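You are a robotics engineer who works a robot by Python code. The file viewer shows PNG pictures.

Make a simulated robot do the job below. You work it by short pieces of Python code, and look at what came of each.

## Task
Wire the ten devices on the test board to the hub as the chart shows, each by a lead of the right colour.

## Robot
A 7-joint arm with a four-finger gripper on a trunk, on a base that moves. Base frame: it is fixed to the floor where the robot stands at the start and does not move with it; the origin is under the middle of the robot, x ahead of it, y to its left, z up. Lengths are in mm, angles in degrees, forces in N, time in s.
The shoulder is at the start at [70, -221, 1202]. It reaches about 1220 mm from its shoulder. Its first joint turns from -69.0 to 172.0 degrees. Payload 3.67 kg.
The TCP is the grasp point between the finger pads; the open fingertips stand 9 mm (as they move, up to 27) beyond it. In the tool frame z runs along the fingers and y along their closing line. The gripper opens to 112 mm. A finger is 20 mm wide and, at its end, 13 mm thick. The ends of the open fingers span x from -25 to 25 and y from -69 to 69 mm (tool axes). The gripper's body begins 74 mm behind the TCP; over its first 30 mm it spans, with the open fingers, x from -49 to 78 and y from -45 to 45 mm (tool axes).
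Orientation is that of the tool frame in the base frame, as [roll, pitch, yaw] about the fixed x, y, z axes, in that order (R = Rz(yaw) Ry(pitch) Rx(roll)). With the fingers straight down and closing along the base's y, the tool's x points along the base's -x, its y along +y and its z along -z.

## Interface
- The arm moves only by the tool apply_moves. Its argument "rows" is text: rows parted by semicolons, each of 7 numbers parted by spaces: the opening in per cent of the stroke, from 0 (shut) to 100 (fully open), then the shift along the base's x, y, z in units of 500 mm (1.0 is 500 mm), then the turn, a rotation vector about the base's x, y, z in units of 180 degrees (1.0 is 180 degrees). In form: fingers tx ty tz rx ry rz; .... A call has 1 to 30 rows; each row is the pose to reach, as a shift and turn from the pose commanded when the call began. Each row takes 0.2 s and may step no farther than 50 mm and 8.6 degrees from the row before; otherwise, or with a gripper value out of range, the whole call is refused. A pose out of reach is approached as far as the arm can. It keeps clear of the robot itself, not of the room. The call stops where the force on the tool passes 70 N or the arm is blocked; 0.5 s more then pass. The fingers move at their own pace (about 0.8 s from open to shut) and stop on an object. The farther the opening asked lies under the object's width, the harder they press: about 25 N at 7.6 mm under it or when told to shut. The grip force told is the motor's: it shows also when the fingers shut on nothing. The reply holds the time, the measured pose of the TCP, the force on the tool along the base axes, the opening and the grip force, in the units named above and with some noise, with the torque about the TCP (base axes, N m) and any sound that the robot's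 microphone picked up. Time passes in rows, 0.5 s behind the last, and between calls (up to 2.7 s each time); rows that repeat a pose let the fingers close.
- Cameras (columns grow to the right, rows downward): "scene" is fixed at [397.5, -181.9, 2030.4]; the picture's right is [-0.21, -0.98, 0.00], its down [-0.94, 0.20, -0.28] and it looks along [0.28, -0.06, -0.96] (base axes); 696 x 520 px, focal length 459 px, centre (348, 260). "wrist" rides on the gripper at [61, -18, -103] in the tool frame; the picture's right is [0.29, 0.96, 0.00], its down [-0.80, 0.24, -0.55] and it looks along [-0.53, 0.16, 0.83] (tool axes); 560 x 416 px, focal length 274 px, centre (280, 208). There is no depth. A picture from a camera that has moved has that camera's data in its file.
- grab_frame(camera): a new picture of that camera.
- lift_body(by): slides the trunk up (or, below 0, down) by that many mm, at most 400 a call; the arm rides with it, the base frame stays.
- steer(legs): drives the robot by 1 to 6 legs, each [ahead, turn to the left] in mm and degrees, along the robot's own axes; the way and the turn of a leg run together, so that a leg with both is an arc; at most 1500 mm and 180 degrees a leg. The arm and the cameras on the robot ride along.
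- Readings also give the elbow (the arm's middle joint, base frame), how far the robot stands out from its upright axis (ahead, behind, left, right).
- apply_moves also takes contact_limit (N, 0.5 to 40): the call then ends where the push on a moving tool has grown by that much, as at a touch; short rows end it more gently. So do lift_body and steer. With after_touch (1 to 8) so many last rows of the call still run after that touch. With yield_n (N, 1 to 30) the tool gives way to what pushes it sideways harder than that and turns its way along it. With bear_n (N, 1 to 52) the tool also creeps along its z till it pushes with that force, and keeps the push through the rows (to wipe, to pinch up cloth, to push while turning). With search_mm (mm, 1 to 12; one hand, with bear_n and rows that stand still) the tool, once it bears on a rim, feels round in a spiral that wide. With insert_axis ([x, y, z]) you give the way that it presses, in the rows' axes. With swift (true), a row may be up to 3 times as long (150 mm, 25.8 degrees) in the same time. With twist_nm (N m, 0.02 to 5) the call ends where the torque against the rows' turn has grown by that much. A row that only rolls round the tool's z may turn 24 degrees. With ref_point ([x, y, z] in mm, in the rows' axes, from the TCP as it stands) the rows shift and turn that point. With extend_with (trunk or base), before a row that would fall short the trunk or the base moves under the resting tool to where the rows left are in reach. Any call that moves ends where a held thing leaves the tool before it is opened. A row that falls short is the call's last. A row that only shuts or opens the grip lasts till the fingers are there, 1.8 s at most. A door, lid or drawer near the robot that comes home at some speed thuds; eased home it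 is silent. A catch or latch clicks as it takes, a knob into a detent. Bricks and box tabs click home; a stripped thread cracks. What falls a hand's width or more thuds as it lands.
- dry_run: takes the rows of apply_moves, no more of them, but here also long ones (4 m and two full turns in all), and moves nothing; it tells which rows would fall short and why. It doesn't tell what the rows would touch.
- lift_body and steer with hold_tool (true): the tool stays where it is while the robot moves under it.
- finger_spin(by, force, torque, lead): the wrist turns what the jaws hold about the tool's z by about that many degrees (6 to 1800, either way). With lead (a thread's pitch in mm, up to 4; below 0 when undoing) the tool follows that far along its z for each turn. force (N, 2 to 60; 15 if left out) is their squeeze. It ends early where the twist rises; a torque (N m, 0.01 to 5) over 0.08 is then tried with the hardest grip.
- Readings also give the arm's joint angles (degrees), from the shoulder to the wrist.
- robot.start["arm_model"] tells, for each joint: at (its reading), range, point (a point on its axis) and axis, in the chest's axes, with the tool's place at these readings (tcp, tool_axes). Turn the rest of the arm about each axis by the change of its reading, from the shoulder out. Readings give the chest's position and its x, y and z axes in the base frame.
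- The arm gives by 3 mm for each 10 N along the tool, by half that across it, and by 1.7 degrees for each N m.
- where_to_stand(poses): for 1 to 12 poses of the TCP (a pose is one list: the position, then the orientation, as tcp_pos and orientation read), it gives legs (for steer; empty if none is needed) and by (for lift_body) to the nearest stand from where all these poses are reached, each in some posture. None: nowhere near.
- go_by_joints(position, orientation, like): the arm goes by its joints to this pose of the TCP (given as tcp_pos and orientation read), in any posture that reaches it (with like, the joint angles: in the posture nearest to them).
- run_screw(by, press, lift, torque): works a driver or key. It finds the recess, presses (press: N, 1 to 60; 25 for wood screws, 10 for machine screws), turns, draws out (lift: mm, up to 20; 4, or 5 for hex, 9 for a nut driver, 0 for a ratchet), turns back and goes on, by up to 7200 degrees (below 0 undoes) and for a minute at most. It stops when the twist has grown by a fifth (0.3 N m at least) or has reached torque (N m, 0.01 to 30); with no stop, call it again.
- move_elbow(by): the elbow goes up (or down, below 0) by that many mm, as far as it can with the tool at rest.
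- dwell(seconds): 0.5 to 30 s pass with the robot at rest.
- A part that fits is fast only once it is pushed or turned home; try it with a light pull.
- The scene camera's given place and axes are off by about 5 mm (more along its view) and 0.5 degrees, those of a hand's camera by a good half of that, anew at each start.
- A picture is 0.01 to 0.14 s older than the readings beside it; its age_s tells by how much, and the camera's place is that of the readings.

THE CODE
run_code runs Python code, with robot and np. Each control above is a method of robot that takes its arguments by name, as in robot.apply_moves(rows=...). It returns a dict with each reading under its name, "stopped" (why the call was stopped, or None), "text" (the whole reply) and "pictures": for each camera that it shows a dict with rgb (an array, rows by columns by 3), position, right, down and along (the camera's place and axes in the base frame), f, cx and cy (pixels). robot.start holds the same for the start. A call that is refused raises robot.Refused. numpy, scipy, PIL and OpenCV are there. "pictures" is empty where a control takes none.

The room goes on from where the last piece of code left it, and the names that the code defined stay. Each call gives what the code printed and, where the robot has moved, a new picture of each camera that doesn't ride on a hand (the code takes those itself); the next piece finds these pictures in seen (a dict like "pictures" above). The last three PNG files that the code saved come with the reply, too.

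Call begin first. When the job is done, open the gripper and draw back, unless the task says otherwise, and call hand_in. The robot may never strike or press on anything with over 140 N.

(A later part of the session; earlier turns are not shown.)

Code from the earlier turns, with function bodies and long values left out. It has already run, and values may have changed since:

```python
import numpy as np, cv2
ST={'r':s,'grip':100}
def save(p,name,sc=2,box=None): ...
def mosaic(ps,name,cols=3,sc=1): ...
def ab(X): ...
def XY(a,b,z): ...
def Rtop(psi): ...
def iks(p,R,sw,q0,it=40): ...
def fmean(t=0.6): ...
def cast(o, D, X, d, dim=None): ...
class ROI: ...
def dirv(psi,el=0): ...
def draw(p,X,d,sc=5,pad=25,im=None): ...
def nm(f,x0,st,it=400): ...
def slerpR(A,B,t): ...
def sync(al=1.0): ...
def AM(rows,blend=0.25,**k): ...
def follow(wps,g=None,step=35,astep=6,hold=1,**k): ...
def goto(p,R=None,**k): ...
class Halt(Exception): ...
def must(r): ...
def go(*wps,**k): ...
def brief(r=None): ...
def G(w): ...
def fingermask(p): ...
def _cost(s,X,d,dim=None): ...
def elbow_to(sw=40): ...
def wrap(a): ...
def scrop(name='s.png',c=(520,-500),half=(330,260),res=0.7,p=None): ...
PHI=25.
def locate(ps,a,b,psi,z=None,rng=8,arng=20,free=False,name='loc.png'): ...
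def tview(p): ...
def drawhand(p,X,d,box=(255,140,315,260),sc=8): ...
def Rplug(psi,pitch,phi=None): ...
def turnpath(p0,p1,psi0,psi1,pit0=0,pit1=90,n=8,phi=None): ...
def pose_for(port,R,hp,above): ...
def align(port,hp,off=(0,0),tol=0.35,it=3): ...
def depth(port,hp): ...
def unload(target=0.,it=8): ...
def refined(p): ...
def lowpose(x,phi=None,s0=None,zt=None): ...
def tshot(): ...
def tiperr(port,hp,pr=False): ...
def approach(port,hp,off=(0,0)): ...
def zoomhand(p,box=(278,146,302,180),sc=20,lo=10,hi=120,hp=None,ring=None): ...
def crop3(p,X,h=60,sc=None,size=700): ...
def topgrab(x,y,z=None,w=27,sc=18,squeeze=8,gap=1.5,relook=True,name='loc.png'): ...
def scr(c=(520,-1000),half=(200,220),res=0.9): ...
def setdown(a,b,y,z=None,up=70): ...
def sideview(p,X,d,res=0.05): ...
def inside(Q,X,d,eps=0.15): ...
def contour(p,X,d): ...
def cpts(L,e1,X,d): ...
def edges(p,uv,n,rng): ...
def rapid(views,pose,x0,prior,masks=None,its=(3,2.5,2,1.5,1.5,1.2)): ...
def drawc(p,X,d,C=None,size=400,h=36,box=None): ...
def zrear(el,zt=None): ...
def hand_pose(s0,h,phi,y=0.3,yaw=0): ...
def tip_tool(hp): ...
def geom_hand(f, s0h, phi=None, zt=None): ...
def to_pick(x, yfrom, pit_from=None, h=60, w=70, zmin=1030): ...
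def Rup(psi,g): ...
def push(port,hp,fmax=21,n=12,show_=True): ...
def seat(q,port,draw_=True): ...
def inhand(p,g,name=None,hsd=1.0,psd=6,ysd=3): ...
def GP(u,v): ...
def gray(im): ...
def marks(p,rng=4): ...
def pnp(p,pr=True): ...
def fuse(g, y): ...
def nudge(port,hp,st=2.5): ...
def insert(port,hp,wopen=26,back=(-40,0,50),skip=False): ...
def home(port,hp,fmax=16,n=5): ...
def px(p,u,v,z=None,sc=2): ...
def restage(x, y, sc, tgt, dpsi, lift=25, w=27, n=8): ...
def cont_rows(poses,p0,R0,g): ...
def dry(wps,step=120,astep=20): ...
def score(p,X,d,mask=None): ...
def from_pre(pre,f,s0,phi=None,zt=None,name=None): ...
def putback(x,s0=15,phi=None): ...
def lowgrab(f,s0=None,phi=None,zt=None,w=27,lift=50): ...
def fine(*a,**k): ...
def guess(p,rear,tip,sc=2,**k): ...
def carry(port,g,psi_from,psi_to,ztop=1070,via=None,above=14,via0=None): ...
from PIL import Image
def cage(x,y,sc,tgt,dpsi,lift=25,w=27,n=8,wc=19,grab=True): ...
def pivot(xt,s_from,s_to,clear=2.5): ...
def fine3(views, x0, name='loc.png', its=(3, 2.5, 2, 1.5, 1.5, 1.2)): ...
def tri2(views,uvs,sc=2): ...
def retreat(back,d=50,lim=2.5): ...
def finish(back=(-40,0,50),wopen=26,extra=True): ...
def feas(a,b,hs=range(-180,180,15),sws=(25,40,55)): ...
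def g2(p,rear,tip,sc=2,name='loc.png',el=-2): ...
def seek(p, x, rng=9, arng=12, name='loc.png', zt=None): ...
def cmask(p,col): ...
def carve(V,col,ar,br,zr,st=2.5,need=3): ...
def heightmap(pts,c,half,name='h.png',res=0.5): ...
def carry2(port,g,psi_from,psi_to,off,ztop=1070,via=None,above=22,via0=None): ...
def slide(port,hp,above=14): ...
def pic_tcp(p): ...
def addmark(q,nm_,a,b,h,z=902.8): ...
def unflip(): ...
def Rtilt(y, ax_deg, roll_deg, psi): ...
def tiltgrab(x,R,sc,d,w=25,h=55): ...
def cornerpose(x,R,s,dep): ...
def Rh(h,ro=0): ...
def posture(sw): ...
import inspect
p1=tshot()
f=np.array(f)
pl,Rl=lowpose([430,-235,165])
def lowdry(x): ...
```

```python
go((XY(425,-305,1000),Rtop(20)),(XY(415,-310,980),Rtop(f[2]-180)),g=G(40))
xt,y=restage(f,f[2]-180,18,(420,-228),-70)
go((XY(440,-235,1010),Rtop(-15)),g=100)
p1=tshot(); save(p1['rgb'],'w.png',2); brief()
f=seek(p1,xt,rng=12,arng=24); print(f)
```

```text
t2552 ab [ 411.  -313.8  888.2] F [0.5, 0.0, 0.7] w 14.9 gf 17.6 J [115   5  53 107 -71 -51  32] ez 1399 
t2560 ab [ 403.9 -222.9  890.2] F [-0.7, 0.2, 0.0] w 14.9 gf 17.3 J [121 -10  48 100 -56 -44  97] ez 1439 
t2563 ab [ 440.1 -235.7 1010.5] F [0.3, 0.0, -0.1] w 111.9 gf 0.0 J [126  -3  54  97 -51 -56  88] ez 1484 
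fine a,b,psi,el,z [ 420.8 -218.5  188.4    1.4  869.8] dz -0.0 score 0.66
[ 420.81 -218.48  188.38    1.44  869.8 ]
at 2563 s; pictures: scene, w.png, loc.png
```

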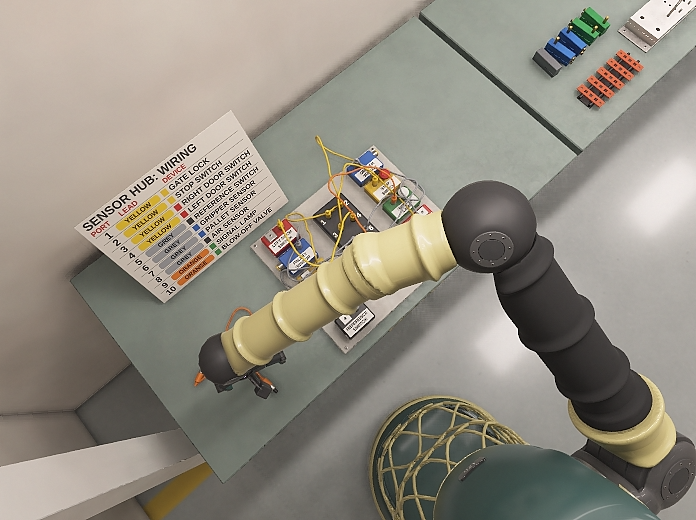

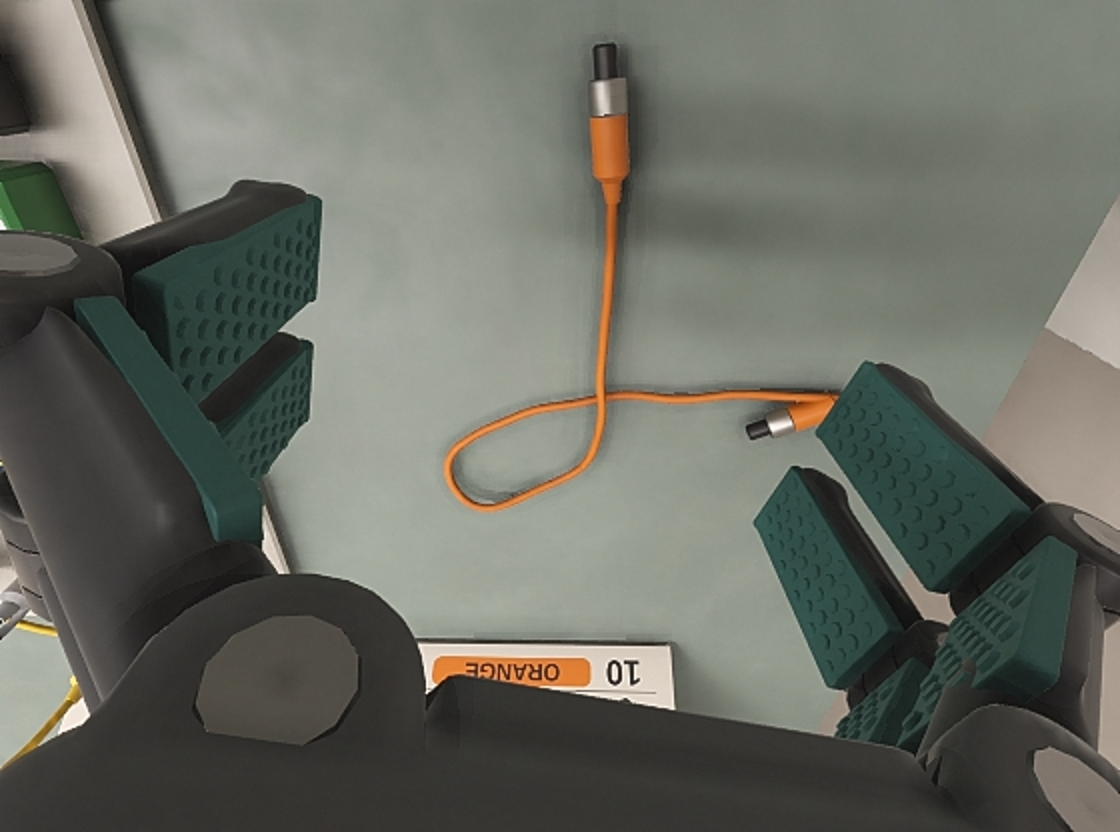

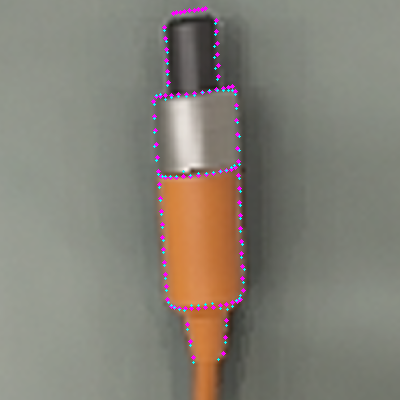

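```python
print(lowdry(f[:3])[:400])
pl,Rl=lowpose(f)
for sw in (0,10,20,30,40,50):
    q,e=iks(pl,Rl,sw,ST['r']['joint angles']); print(sw,np.round(q),e)
print([j['range'] for j in robot.start['arm_model']['joints']] if 'joints' in robot.start['arm_model'] else robot.start['arm_model'])
```

```text
every row is in reach
0 [ 166.   -5.   93.   20.   38. -183.  100.] 0.87038417276548
10 [ 166.  -14.   96.    4.  -15. -193.   50.] 0.827600212024751
20 [ 157.   -4.  106.   18.  169. -184. -115.] 1.0343788229128803
30 [ 157.   -5.  110.   16.  103. -177. -177.] 0.8802347999136927
40 [ 155.   -6.  137.   20.    1. -180.  108.] 2.3784668617215976
50 [ 152.  -12.  134.   10.   82. -175. -176.] 2.2424986907157995
{'at': [164.07, 1.15, -20.42, 112.77, 5.66, -52.01, -23.48], 'range': [[-66.0, 170.0], [-23.0, 147.0], [-147.0, 147.0], [2.0, 144.0], [-164.0, 164.0], [-115.0, 115.0], [-172.0, 172.0]], 'point': [[69.8, -135.7, 0.1], [69.8, -221.1, 0.2], [112.6, -224.1, 150.2], [245.3, -244.1, 490.5], [378.4, -297.9, 424.7], [614.4, -400.5, 223.9], [614.4, -400.5, 168.9]], 'axis': [[0.0, -1.0, 0.0004], [0.9616, -0.0001, -0.2743], [0.2742, -0.0197, 0.9615], [0.3407, 0.9369, -0.078], [0.723, -0.3142, -0.6152], [-0.3983, -0.9172, 0.0003], [0.0002, -0.0004, -1.0]], 'slides': [False, False, False, False, False, False, False], 'tcp': [614.4, -400.6, 2.4], 'tool_axes': [[-1.0, -0.0001, -0.0002], [-0.0001, 1.0, -0.0004], [0.0002, -0.0004, -1.0]]}
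at 2563 s; pictures: scene
```

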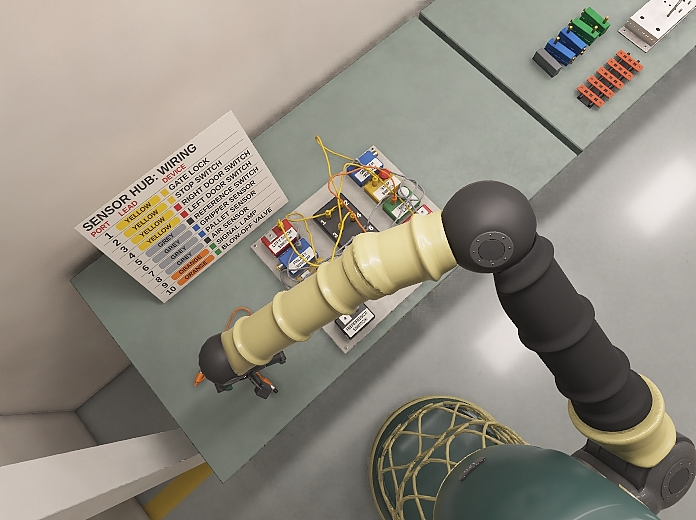

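```python
go((XY(430,-222,1030),Rtop(f[2]-180)),g=100); elbow_to(10)
to_pick(f,f[2]+180,w=56); elbow_to(28); brief()
p2=tshot(); save(p2['rgb'],'w.png',2)
f=fine([p1,p2],f,f[3]); print(f)
```

```text
swivel 45 -> 18
t2572 ab [ 420.5 -220.4  954.6] F [-0.3, -0.7, 0.1] w 56.3 gf 0.0 J [ 104  -16   43   60   -4 -108   39] ez 1287 
swivel 38 -> 32
t2572 ab [ 420.6 -219.3  953.9] F [0.4, 0.1, -0.7] w 56.3 gf 0.3 J [ 106  -18   37   60    0 -108   35] ez 1300 
fine a,b,psi,el,z [ 422.3 -218.6  187.9   -1.3  869.1] dz -1.6 score 0.72
[ 422.34 -218.62  187.94   -1.28  869.1 ]
at 2573 s; pictures: scene, w.png, loc.png
```

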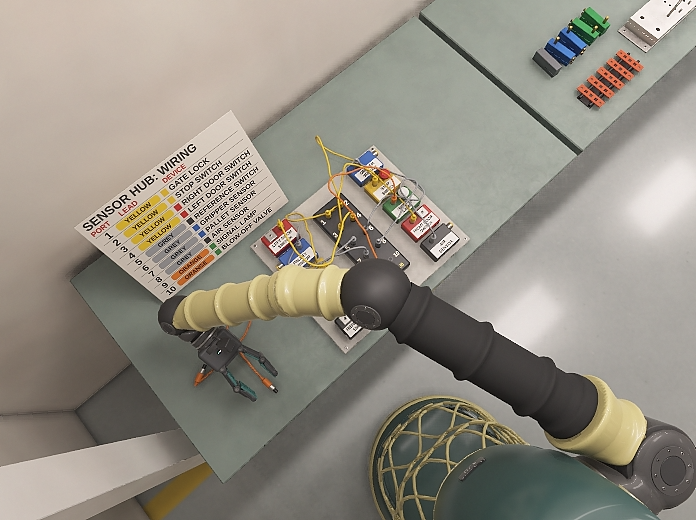

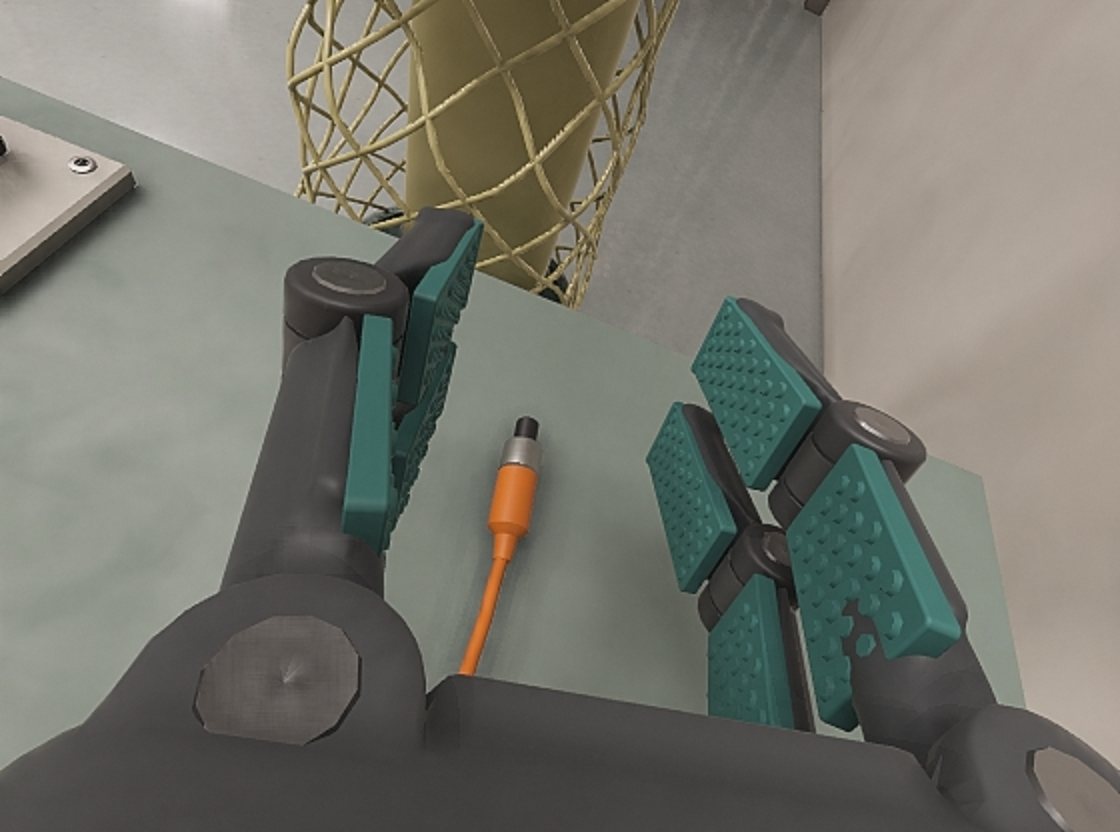

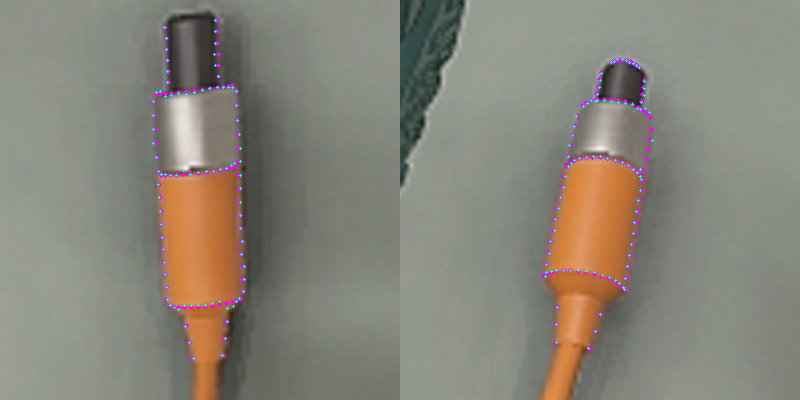

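```python
g0,yy=lowgrab(f,lift=35); g=fuse(g0,yy); brief(); save(ST['post']['rgb'],'w.png',2)
```

```text
touch -0.1 stopped in row 9: th pos err [ 0.21  2.51 -0.08]
fine a,b,psi,el,z [ 423.6 -221.3  187.6   -1.9  870. ] dz -1.1 score 0.68
from pre [13.   8.1 23.1] yaw off -0.3 side 2.9
t2579 ab [ 422.7 -216.1  894.4] F [-0.6, 0.2, 0.6] w 15.2 gf 24.8 J [  98  -18   39   56   -5 -107   37] ez 1244 
geom [13.   8.1 23.1] seen [12.7  7.2 22.6 -0.2 -0.1] tip lat diff -1.2 y -0.6 res 0.10
use [12.6  7.2 25.   0.  -0.7]
t2581 ab [ 422.1 -217.3  929.1] F [0.2, 0.1, -0.4] w 15.2 gf 24.4 J [ 100  -16   44   58   -6 -108   40] ez 1262
at 2581 s; pictures: scene, pre.png, hand.png, w.png
```

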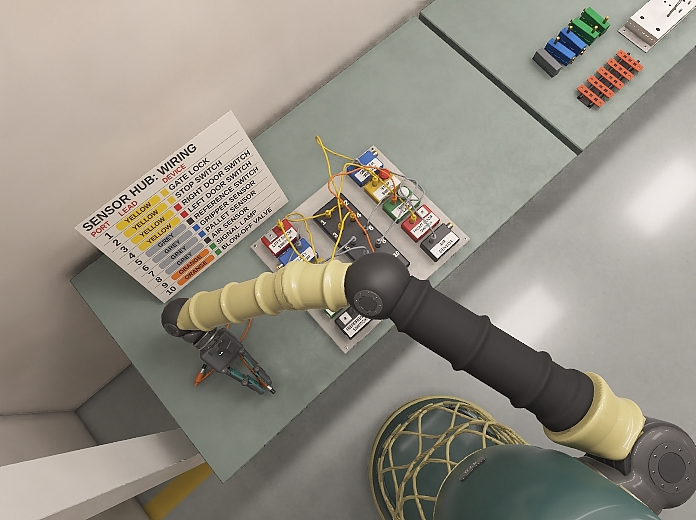

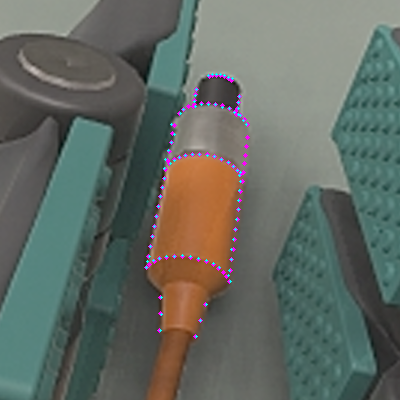

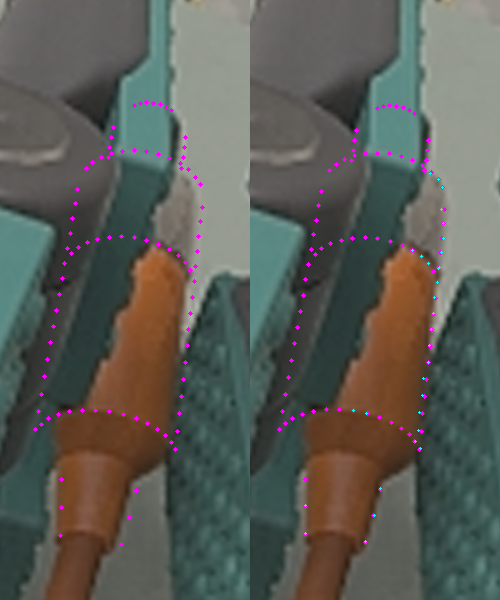

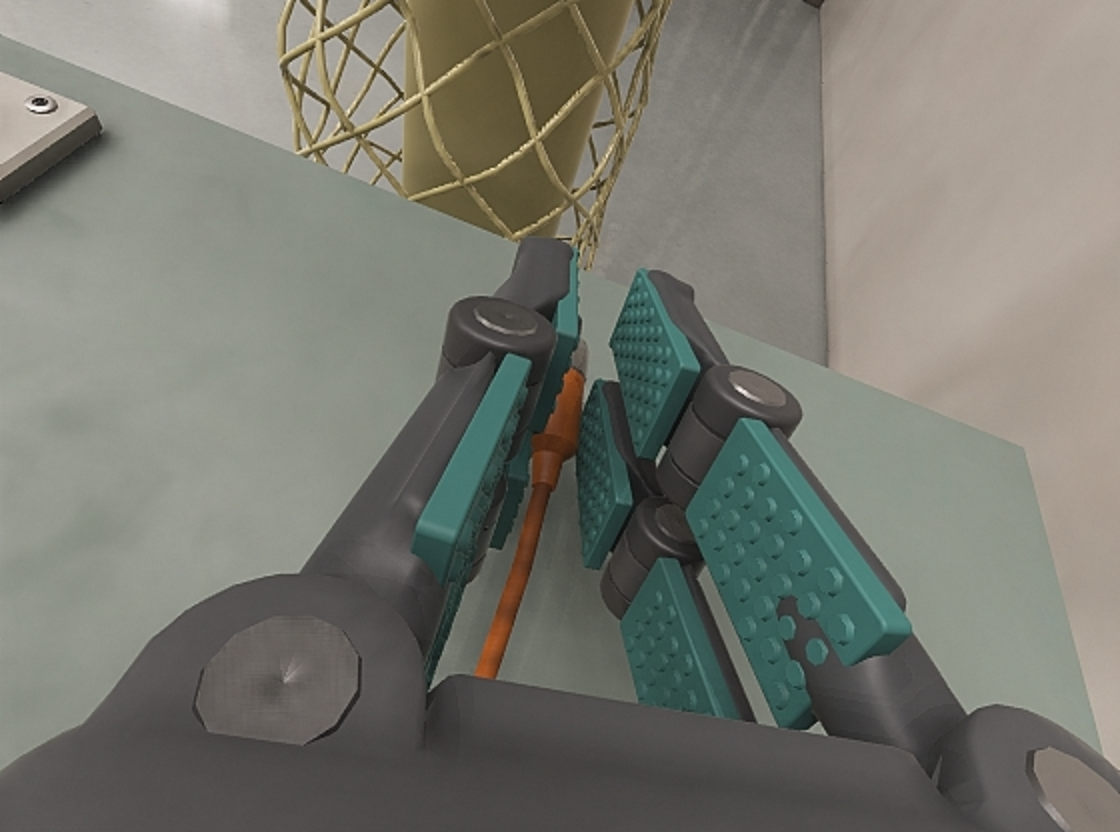

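```python
hp=hand_pose(*g); pit=90-(PHI-g[2])
p0=ST['cp'].copy(); p1_=XY(420,-330,1050)
go(*turnpath(p0,p1_,f[2],215,0,pit),step=20,astep=5)
elbow_to(35)
go((XY(410,-400,1080),Rup(235,g)),step=15); brief()
p=tshot(); save(p['rgb'],'w.png',2)
scrop('s.png',c=(520,-520),half=(300,240),res=0.6);
```

```text
swivel 18 -> 34
t2590 ab [ 409.8 -401.  1078.9] F [0.2, 0.2, 0.0] w 15.2 gf 25.1 J [135  24  50 124 -74 -33  27] ez 1531
at 2591 s; pictures: scene, w.png, s.png
```

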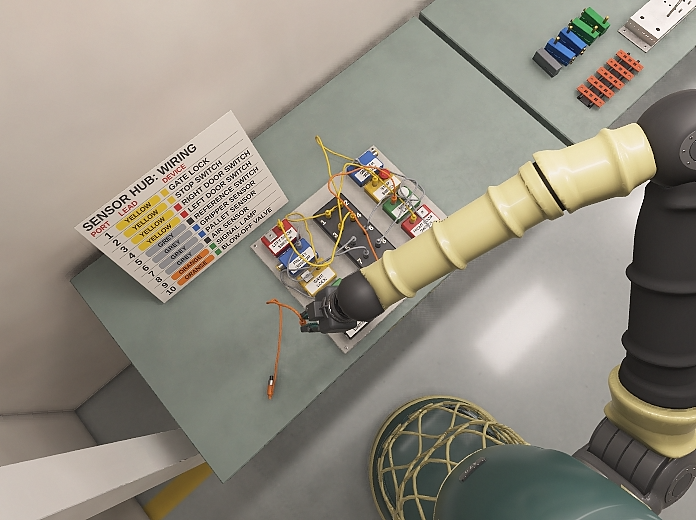

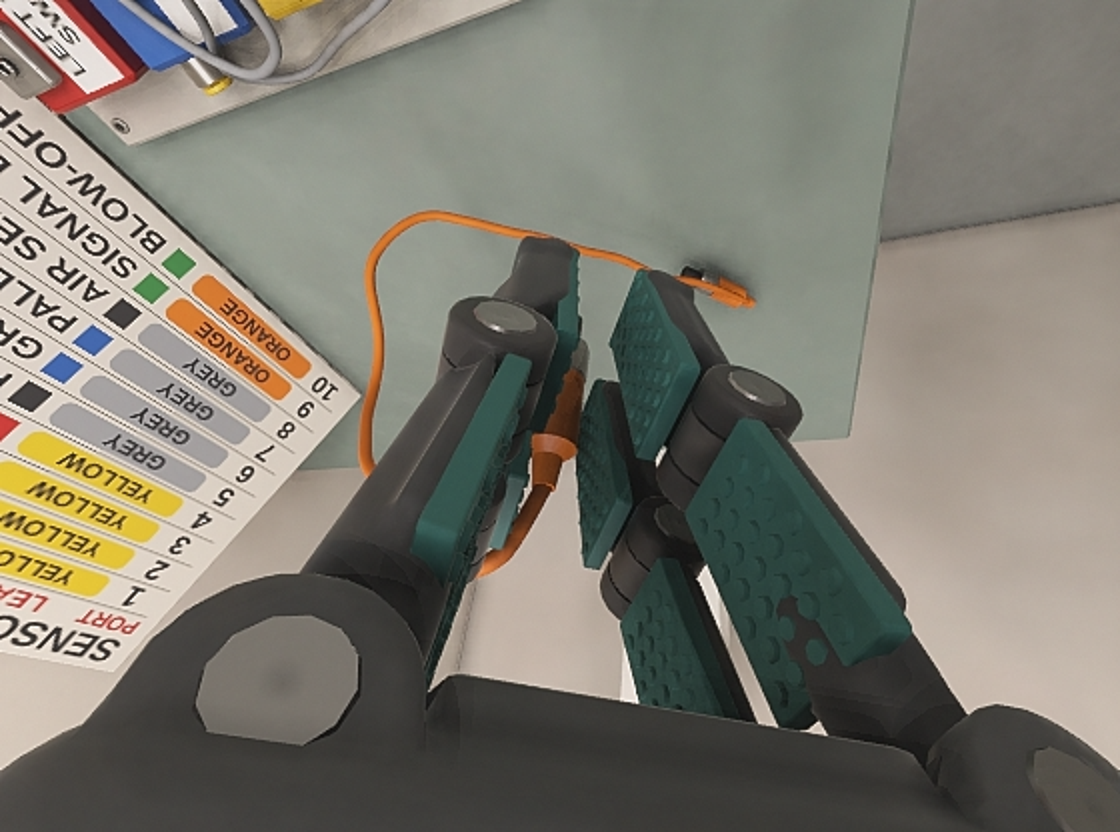

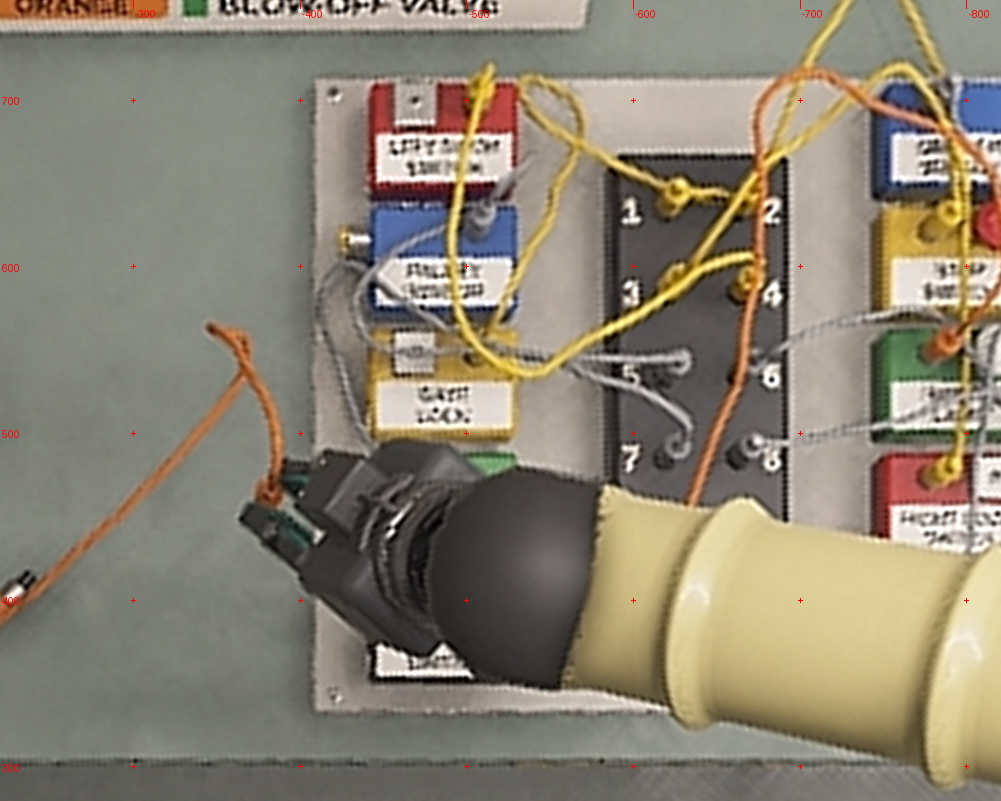

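```python
Ri=Rup(231,g); ph=pose_for('blow',Ri,hp,22)+XY(-22,-12,0); print(ab(ph))
must(goto(XY(400,-500,1085),Ri,step=12,contact_limit=4))
must(goto(np.r_[ph[:2],1050],Ri,step=8,contact_limit=4)); pa=tshot()
must(goto(ph,Ri,step=7,contact_limit=4)); brief(); pb=tshot()
slide('blow',hp); pc=tshot()
mosaic([pa['rgb'],pb['rgb']],'m.png') if False else None
Image.fromarray(np.hstack([pa['rgb'],pb['rgb']])).save('m.png'); save(pc['rgb'],'w.png',2)
```

```text
[ 427.49 -532.    971.11]
t2604 ab [ 425.6 -530.8  971.5] F [0.3, -0.1, 0.6] w 15.2 gf 24.9 J [131  34  37 127 -90 -28  30] ez 1468 
t2607 ab [ 450.7 -520.7  963.8] F [0.4, 0.1, -0.3] w 15.2 gf 25.0 J [129  32  38 123 -88 -27  28] ez 1459
at 2608 s; pictures: scene, m.png, w.png
```

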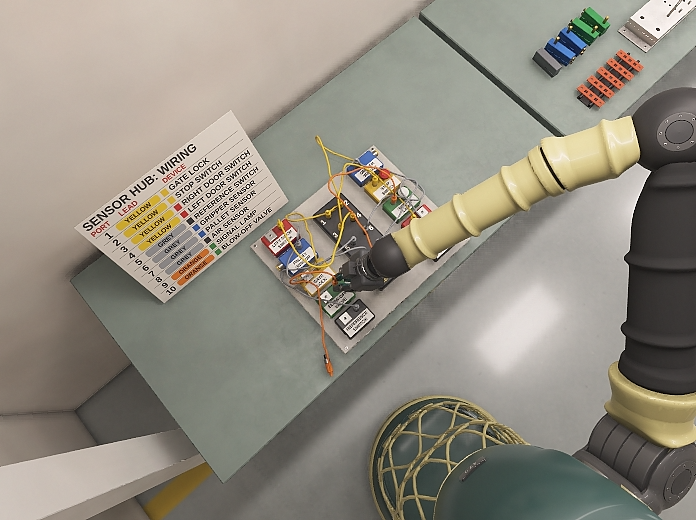

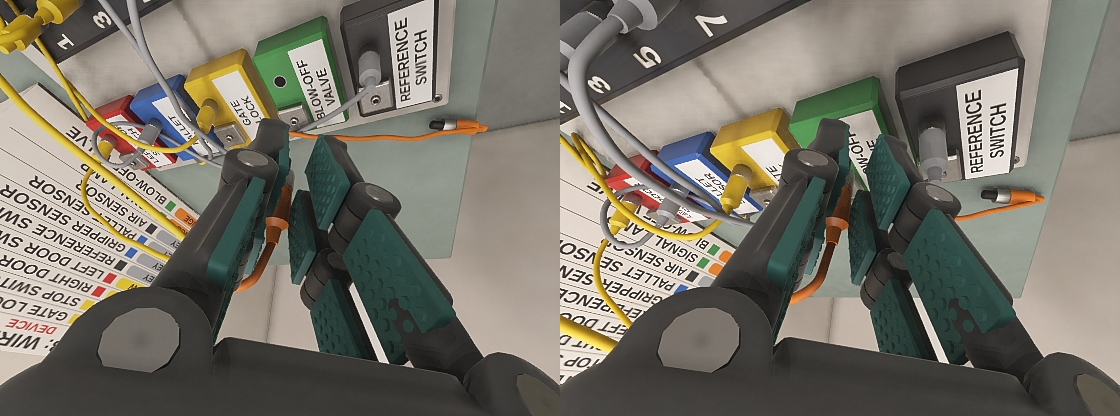

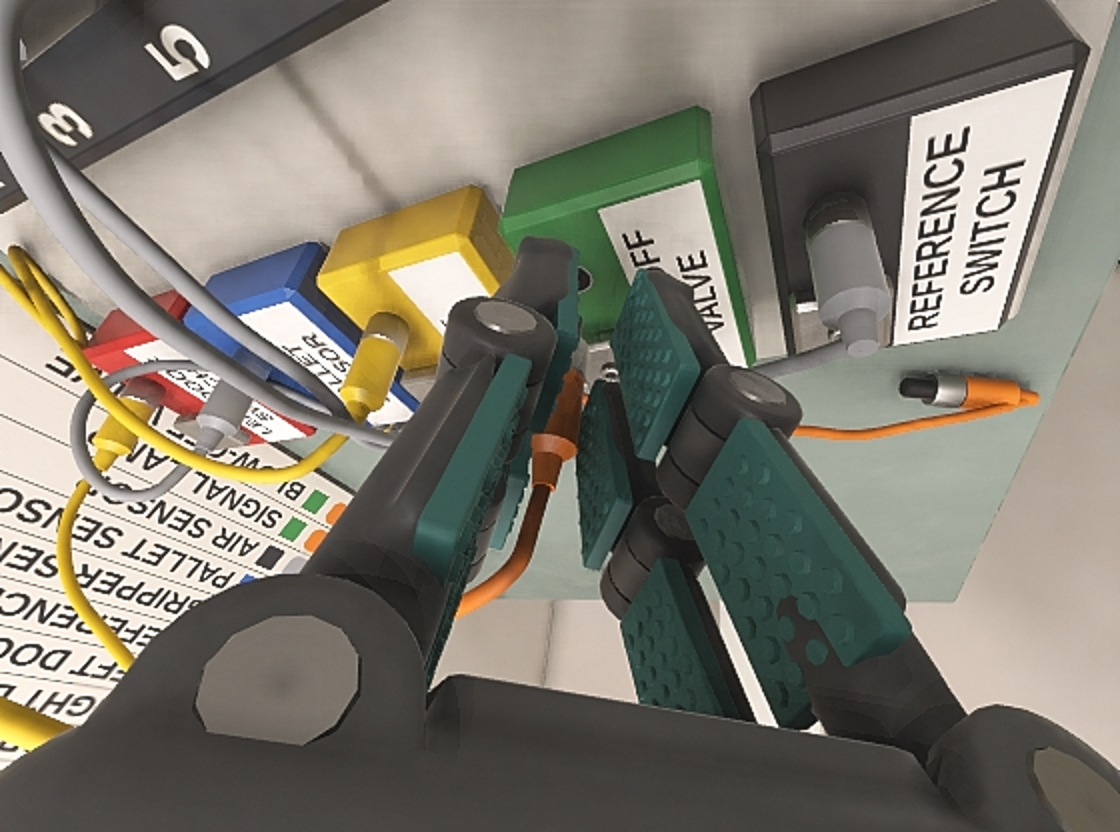

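```python
ok=insert('blow',hp,wopen=26,back=None); print(ok); brief()
save(ST['rel']['rgb'],'w.png',2) if ok else None
scrop('s.png',c=(480,-480),half=(260,200),res=0.5);
```

```text
pnp ['3', 'ref', 'ref', 'ref', 'ref', 'ref', 'ref', 'blow', 'pal', 'pal'] res 0.17 vs reading [ 0.02  1.72 -0.1 ]
hover err [ 0.98  0.99 14.62] 10
low err [-0.1  -0.09  4.73] 6
touch at [ 0.19  0.02 -0.86] 9 F [ 1.08 -2.34  0.02] stopped
ON THE RIM?
False
t2614 ab [ 449.7 -520.4  949.3] F [0.3, -2.2, -1.1] w 15.2 gf 25.0 J [128  31  37 123 -92 -27  31] ez 1457
at 2614 s; pictures: scene, rim.png, s.png
```

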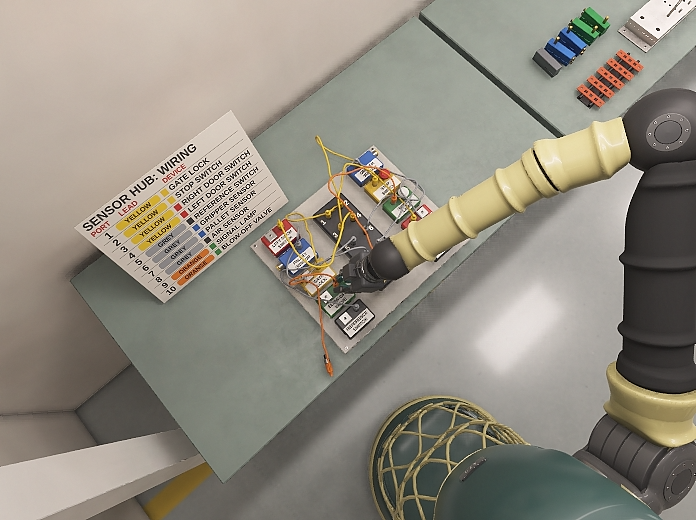

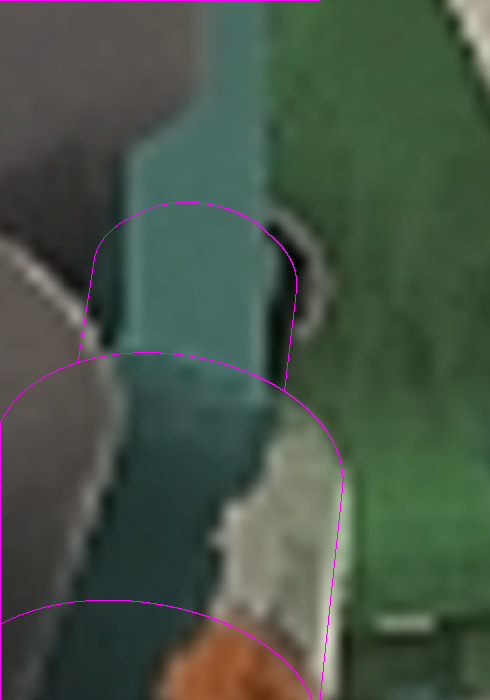

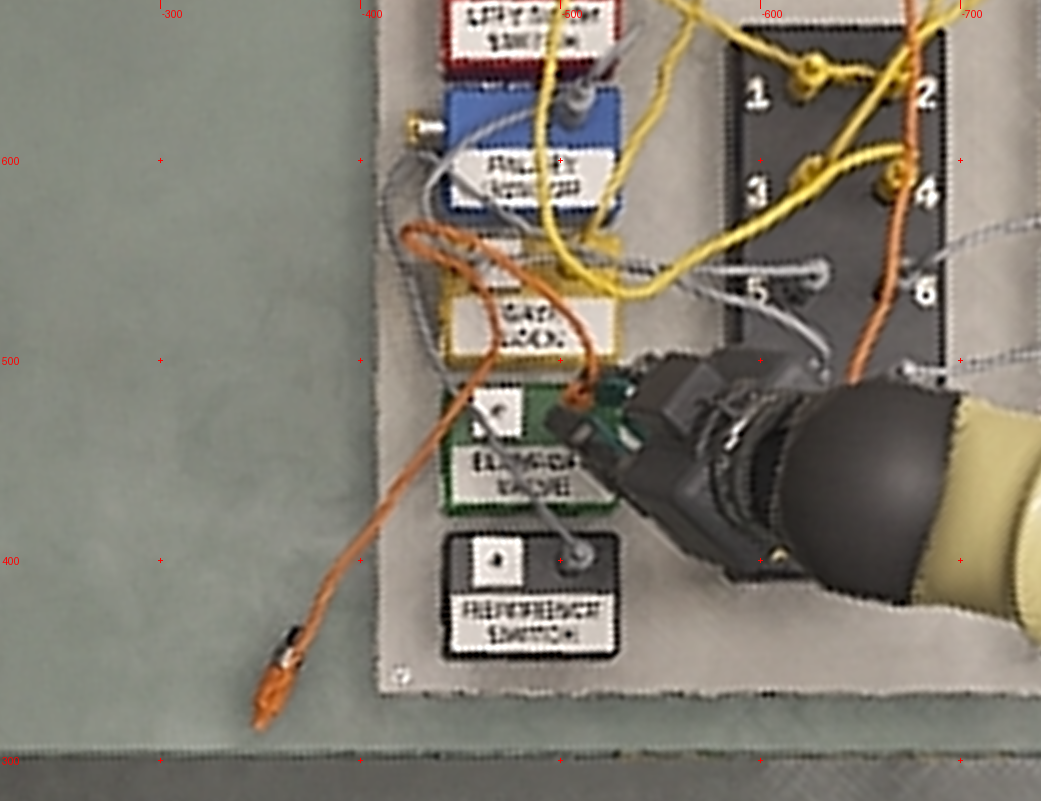

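```python
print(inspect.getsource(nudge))
d,F=nudge('blow',hp); d,F=nudge('blow',hp,2)
```

```text
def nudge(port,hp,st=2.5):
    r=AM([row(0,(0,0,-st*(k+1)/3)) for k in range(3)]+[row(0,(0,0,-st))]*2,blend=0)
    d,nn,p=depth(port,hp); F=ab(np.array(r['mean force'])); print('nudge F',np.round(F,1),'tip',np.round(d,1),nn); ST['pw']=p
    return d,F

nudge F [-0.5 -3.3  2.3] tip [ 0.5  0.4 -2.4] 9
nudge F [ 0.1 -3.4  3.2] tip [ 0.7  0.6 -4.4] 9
at 2616 s; pictures: scene
```

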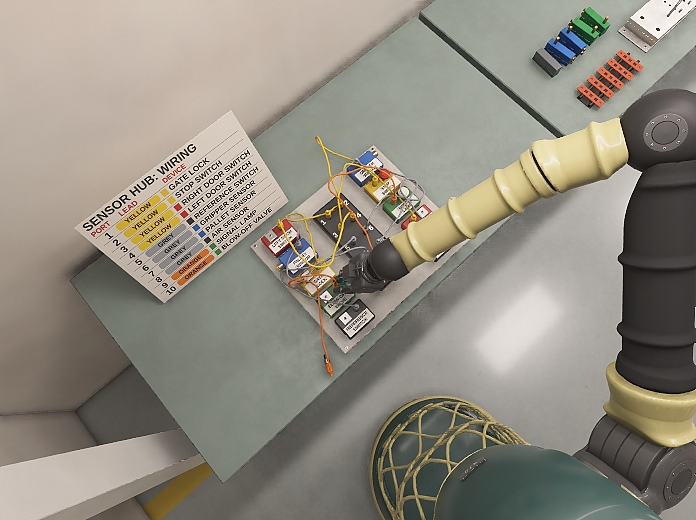

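```python
ok=insert('blow',hp,wopen=26,back=None,skip=True); print(ok); brief()
if ok: save(ST['rel']['rgb'],'w.png',2)
scrop('s.png',c=(480,-480),half=(260,200),res=0.5)
```

```text
0 F [ 1.  -1.2  6.9] tip [ 0.7  0.3 -5.4] 6 
  1 F [-0.3 -0.  10.6] tip [ 0.7  0.5 -6.8] 9 
  >> heard: snap
  2 F [ 1.4 -0.7  8.6] tip [ 0.6  0.4 -9.9] 9 
  home F [ 2.6 -2.6 11.2] tip [  0.7   0.1 -10.6] 6 
  home F [ 1.2 -1.3 14.2] tip [  0.6   0.5 -10.9] 9 
  home F [ 1.1 -2.5 17.6] tip [  0.6   0.5 -11. ] 9 
pull -5.0 gave 0.2
True
t2634 ab [ 449.  -519.7  937.4] F [-0.5, 0.5, 0.0] w 25.9 gf 0.0 J [127  31  36 123 -94 -26  32] ez 1450 
at 2634 s; pictures: scene, w.png, s.png
```

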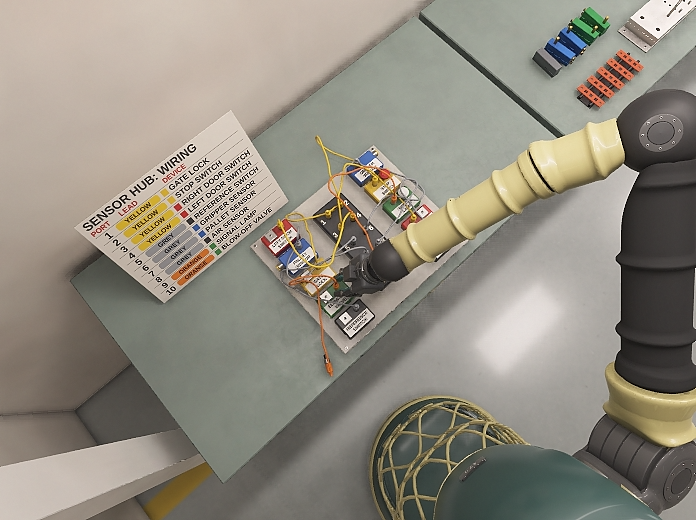

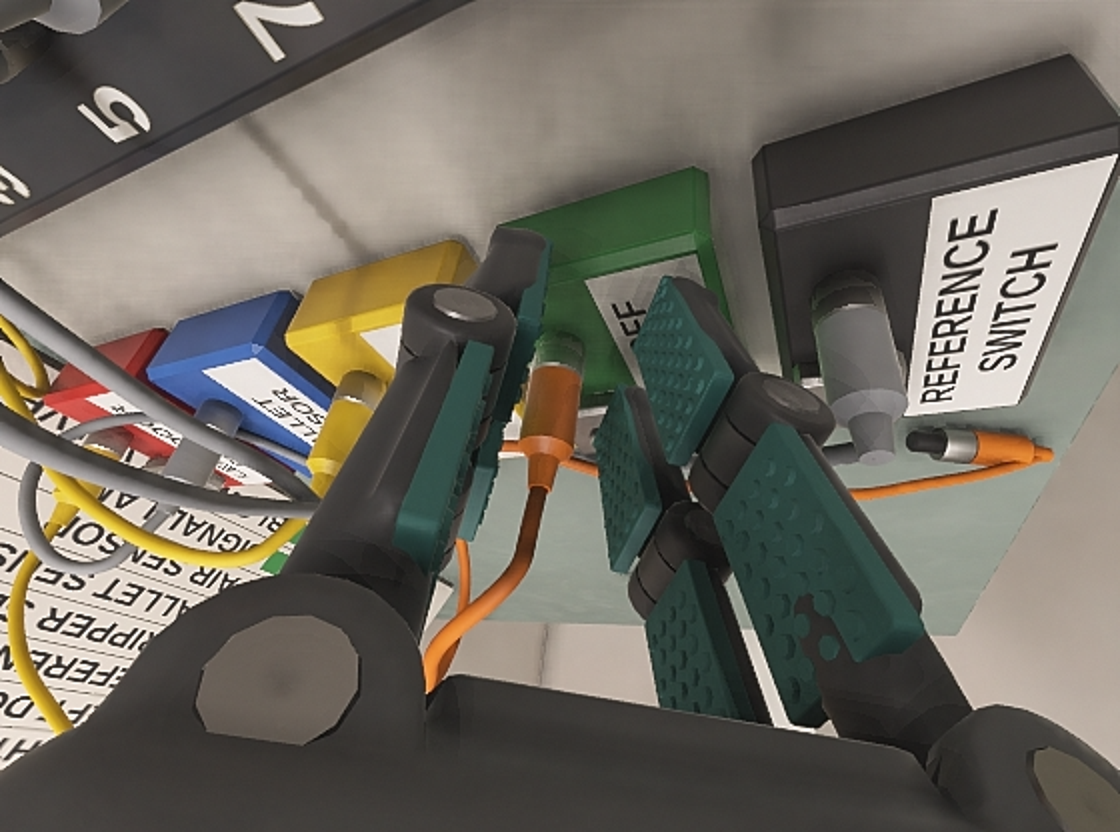

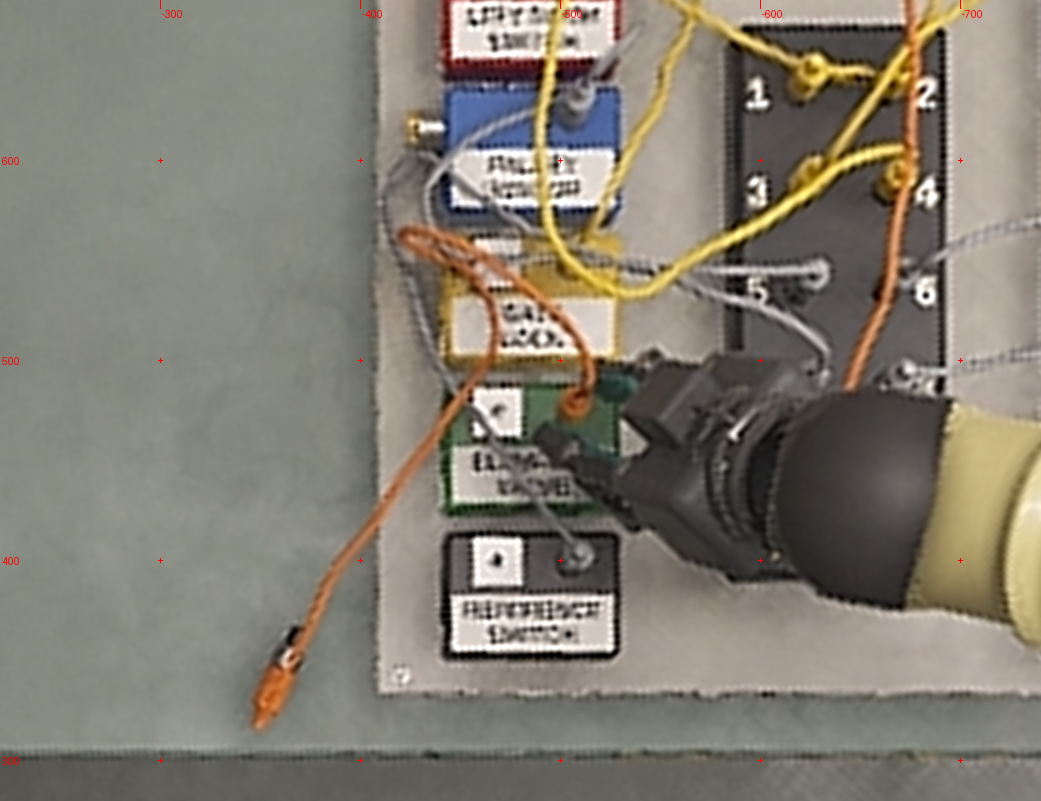

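```python
print(retreat((-40,-10,70)))
p=tshot(); save(p['rgb'],'r.png',1)
must(goto(XY(350,-500,1110),step=12,contact_limit=4))
go((XY(350,-400,1100),Rtop(20)),(XY(375,-350,1030),Rtop(-10)),g=100,step=20); brief()
p1=tshot(); save(p1['rgb'],'w.png',2)
```

```text
t2640 ab [ 395.4 -546.3 1054.6] F [-0.3, 0.2, 0.2] w 25.9 gf 0.0 J [140  39  39 131 -78 -34  21] ez 1502 
True
t2648 ab [ 375.1 -351.2 1028.8] F [0.8, 0.4, -0.3] w 112.2 gf 0.1 J [140   1  44 115 -42 -44  76] ez 1582
at 2648 s; pictures: scene, r.png, w.png
```

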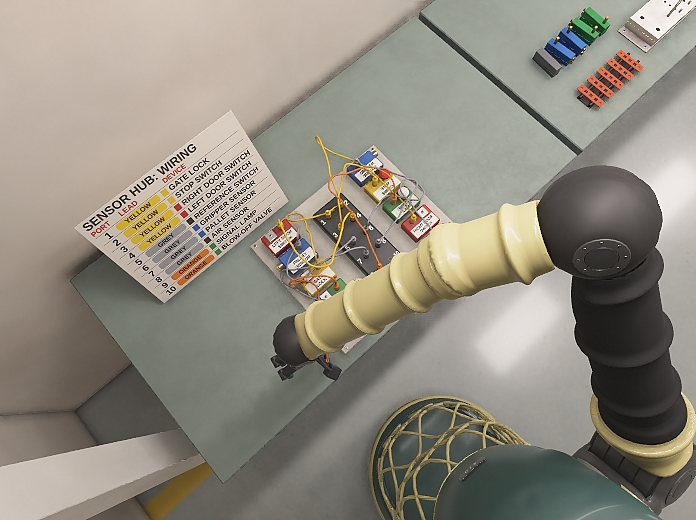

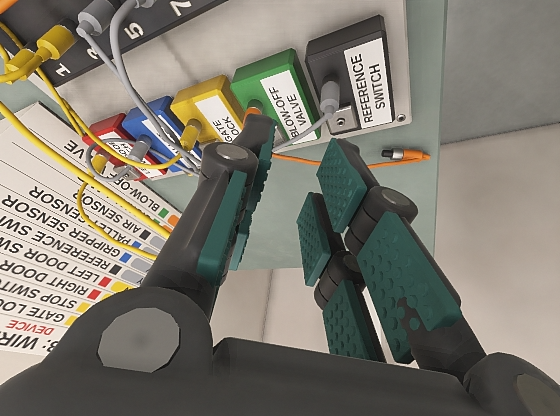

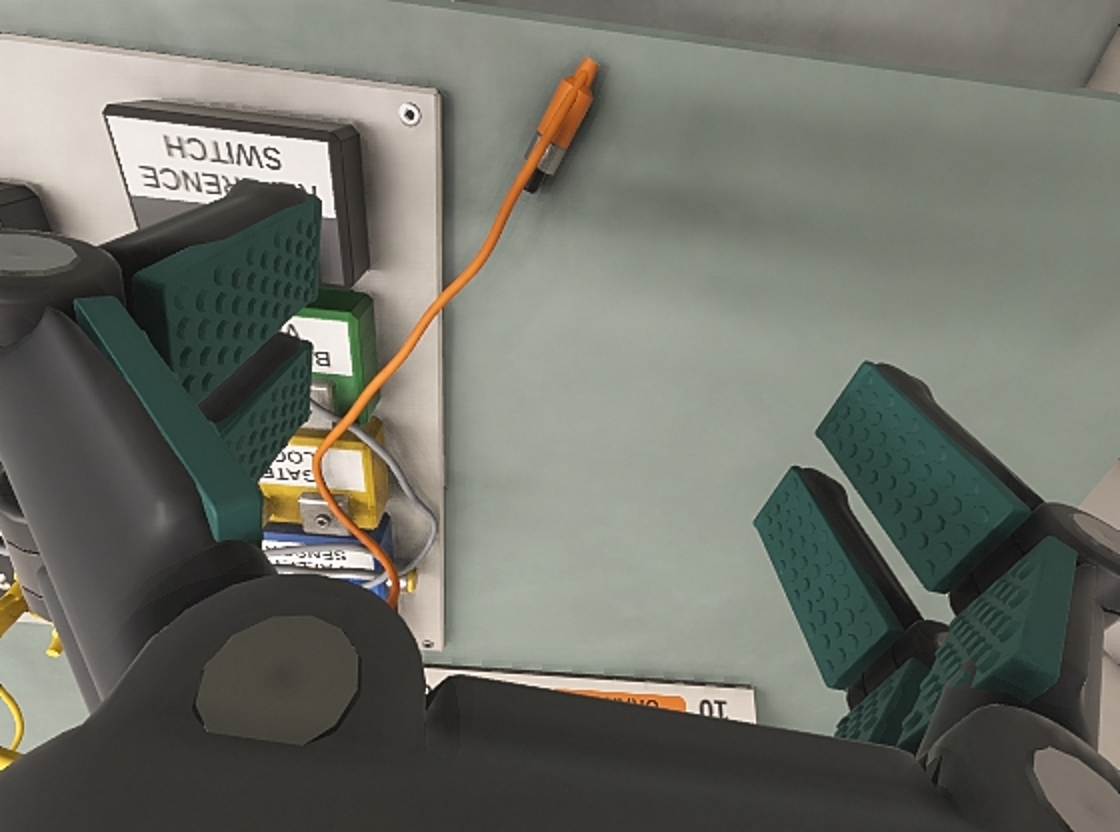

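```python
f=g2(p1,(578,84),(533,190)); print(f, px(p1,578,84,sc=2), px(p1,533,190,sc=2))
save(p1['rgb'][10:130,220:340],'z.png',7)
```

```text
fine a,b,psi,el,z [ 321.7 -352.2  -23.6   -5.7  873.4] dz -0.0 score 0.67
[ 321.7  -352.25  -23.62   -5.66  873.39] [ 322.8 -353.7  869.9] [ 365.  -368.1  869.9]
at 2648 s; pictures: loc.png, z.png
```

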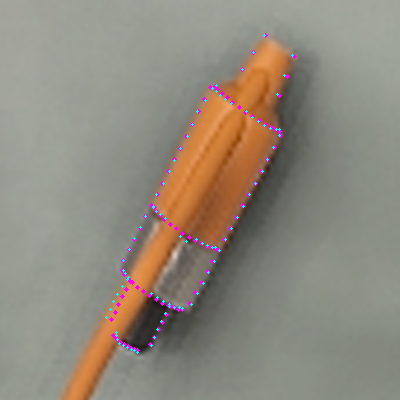

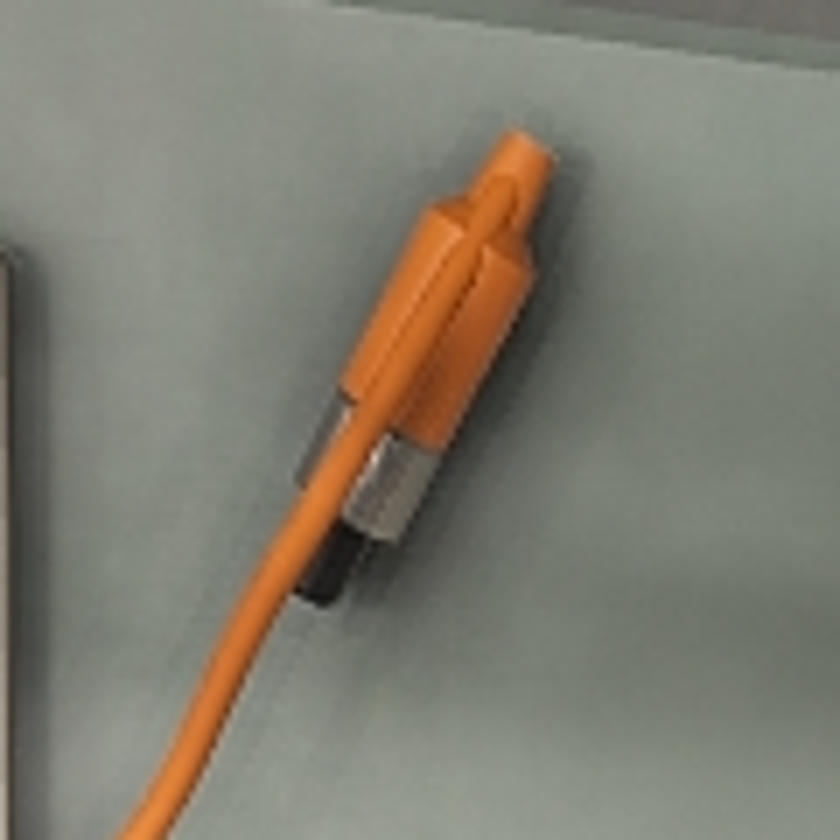

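```python
go((XY(345,-358,990),Rtop(f[2])),g=G(40))
xt,y=restage(f,f[2],18,(440,-265),80,lift=30)
go((XY(460,-265,1010),Rtop(20)),g=100)
p1=tshot(); save(p1['rgb'],'w.png',2); brief()
f=seek(p1,xt,rng=14,arng=28); print(f)
```

```text
t2654 ab [ 338.2 -358.3  887.2] F [0.1, 0.2, -0.2] w 14.4 gf 17.6 J [135 -11  34 119 -44 -23  94] ez 1541 
t2663 ab [ 451.  -249.3  887.5] F [-0.1, -0.1, -0.3] w 14.9 gf 17.7 J [116  -4  50  96 -62 -50  21] ez 1408 
t2668 ab [ 460.6 -264.1 1009.7] F [0.0, 0.1, 0.2] w 111.7 gf 0.1 J [127  -2  50  97 -48 -53  48] ez 1496 
fine a,b,psi,el,z [ 460.8 -260.1   84.4    0.   869.9] dz 0.0 score 0.03
[ 460.79 -260.08   84.38    0.    869.9 ]
at 2668 s; pictures: scene, w.png, loc.png
```

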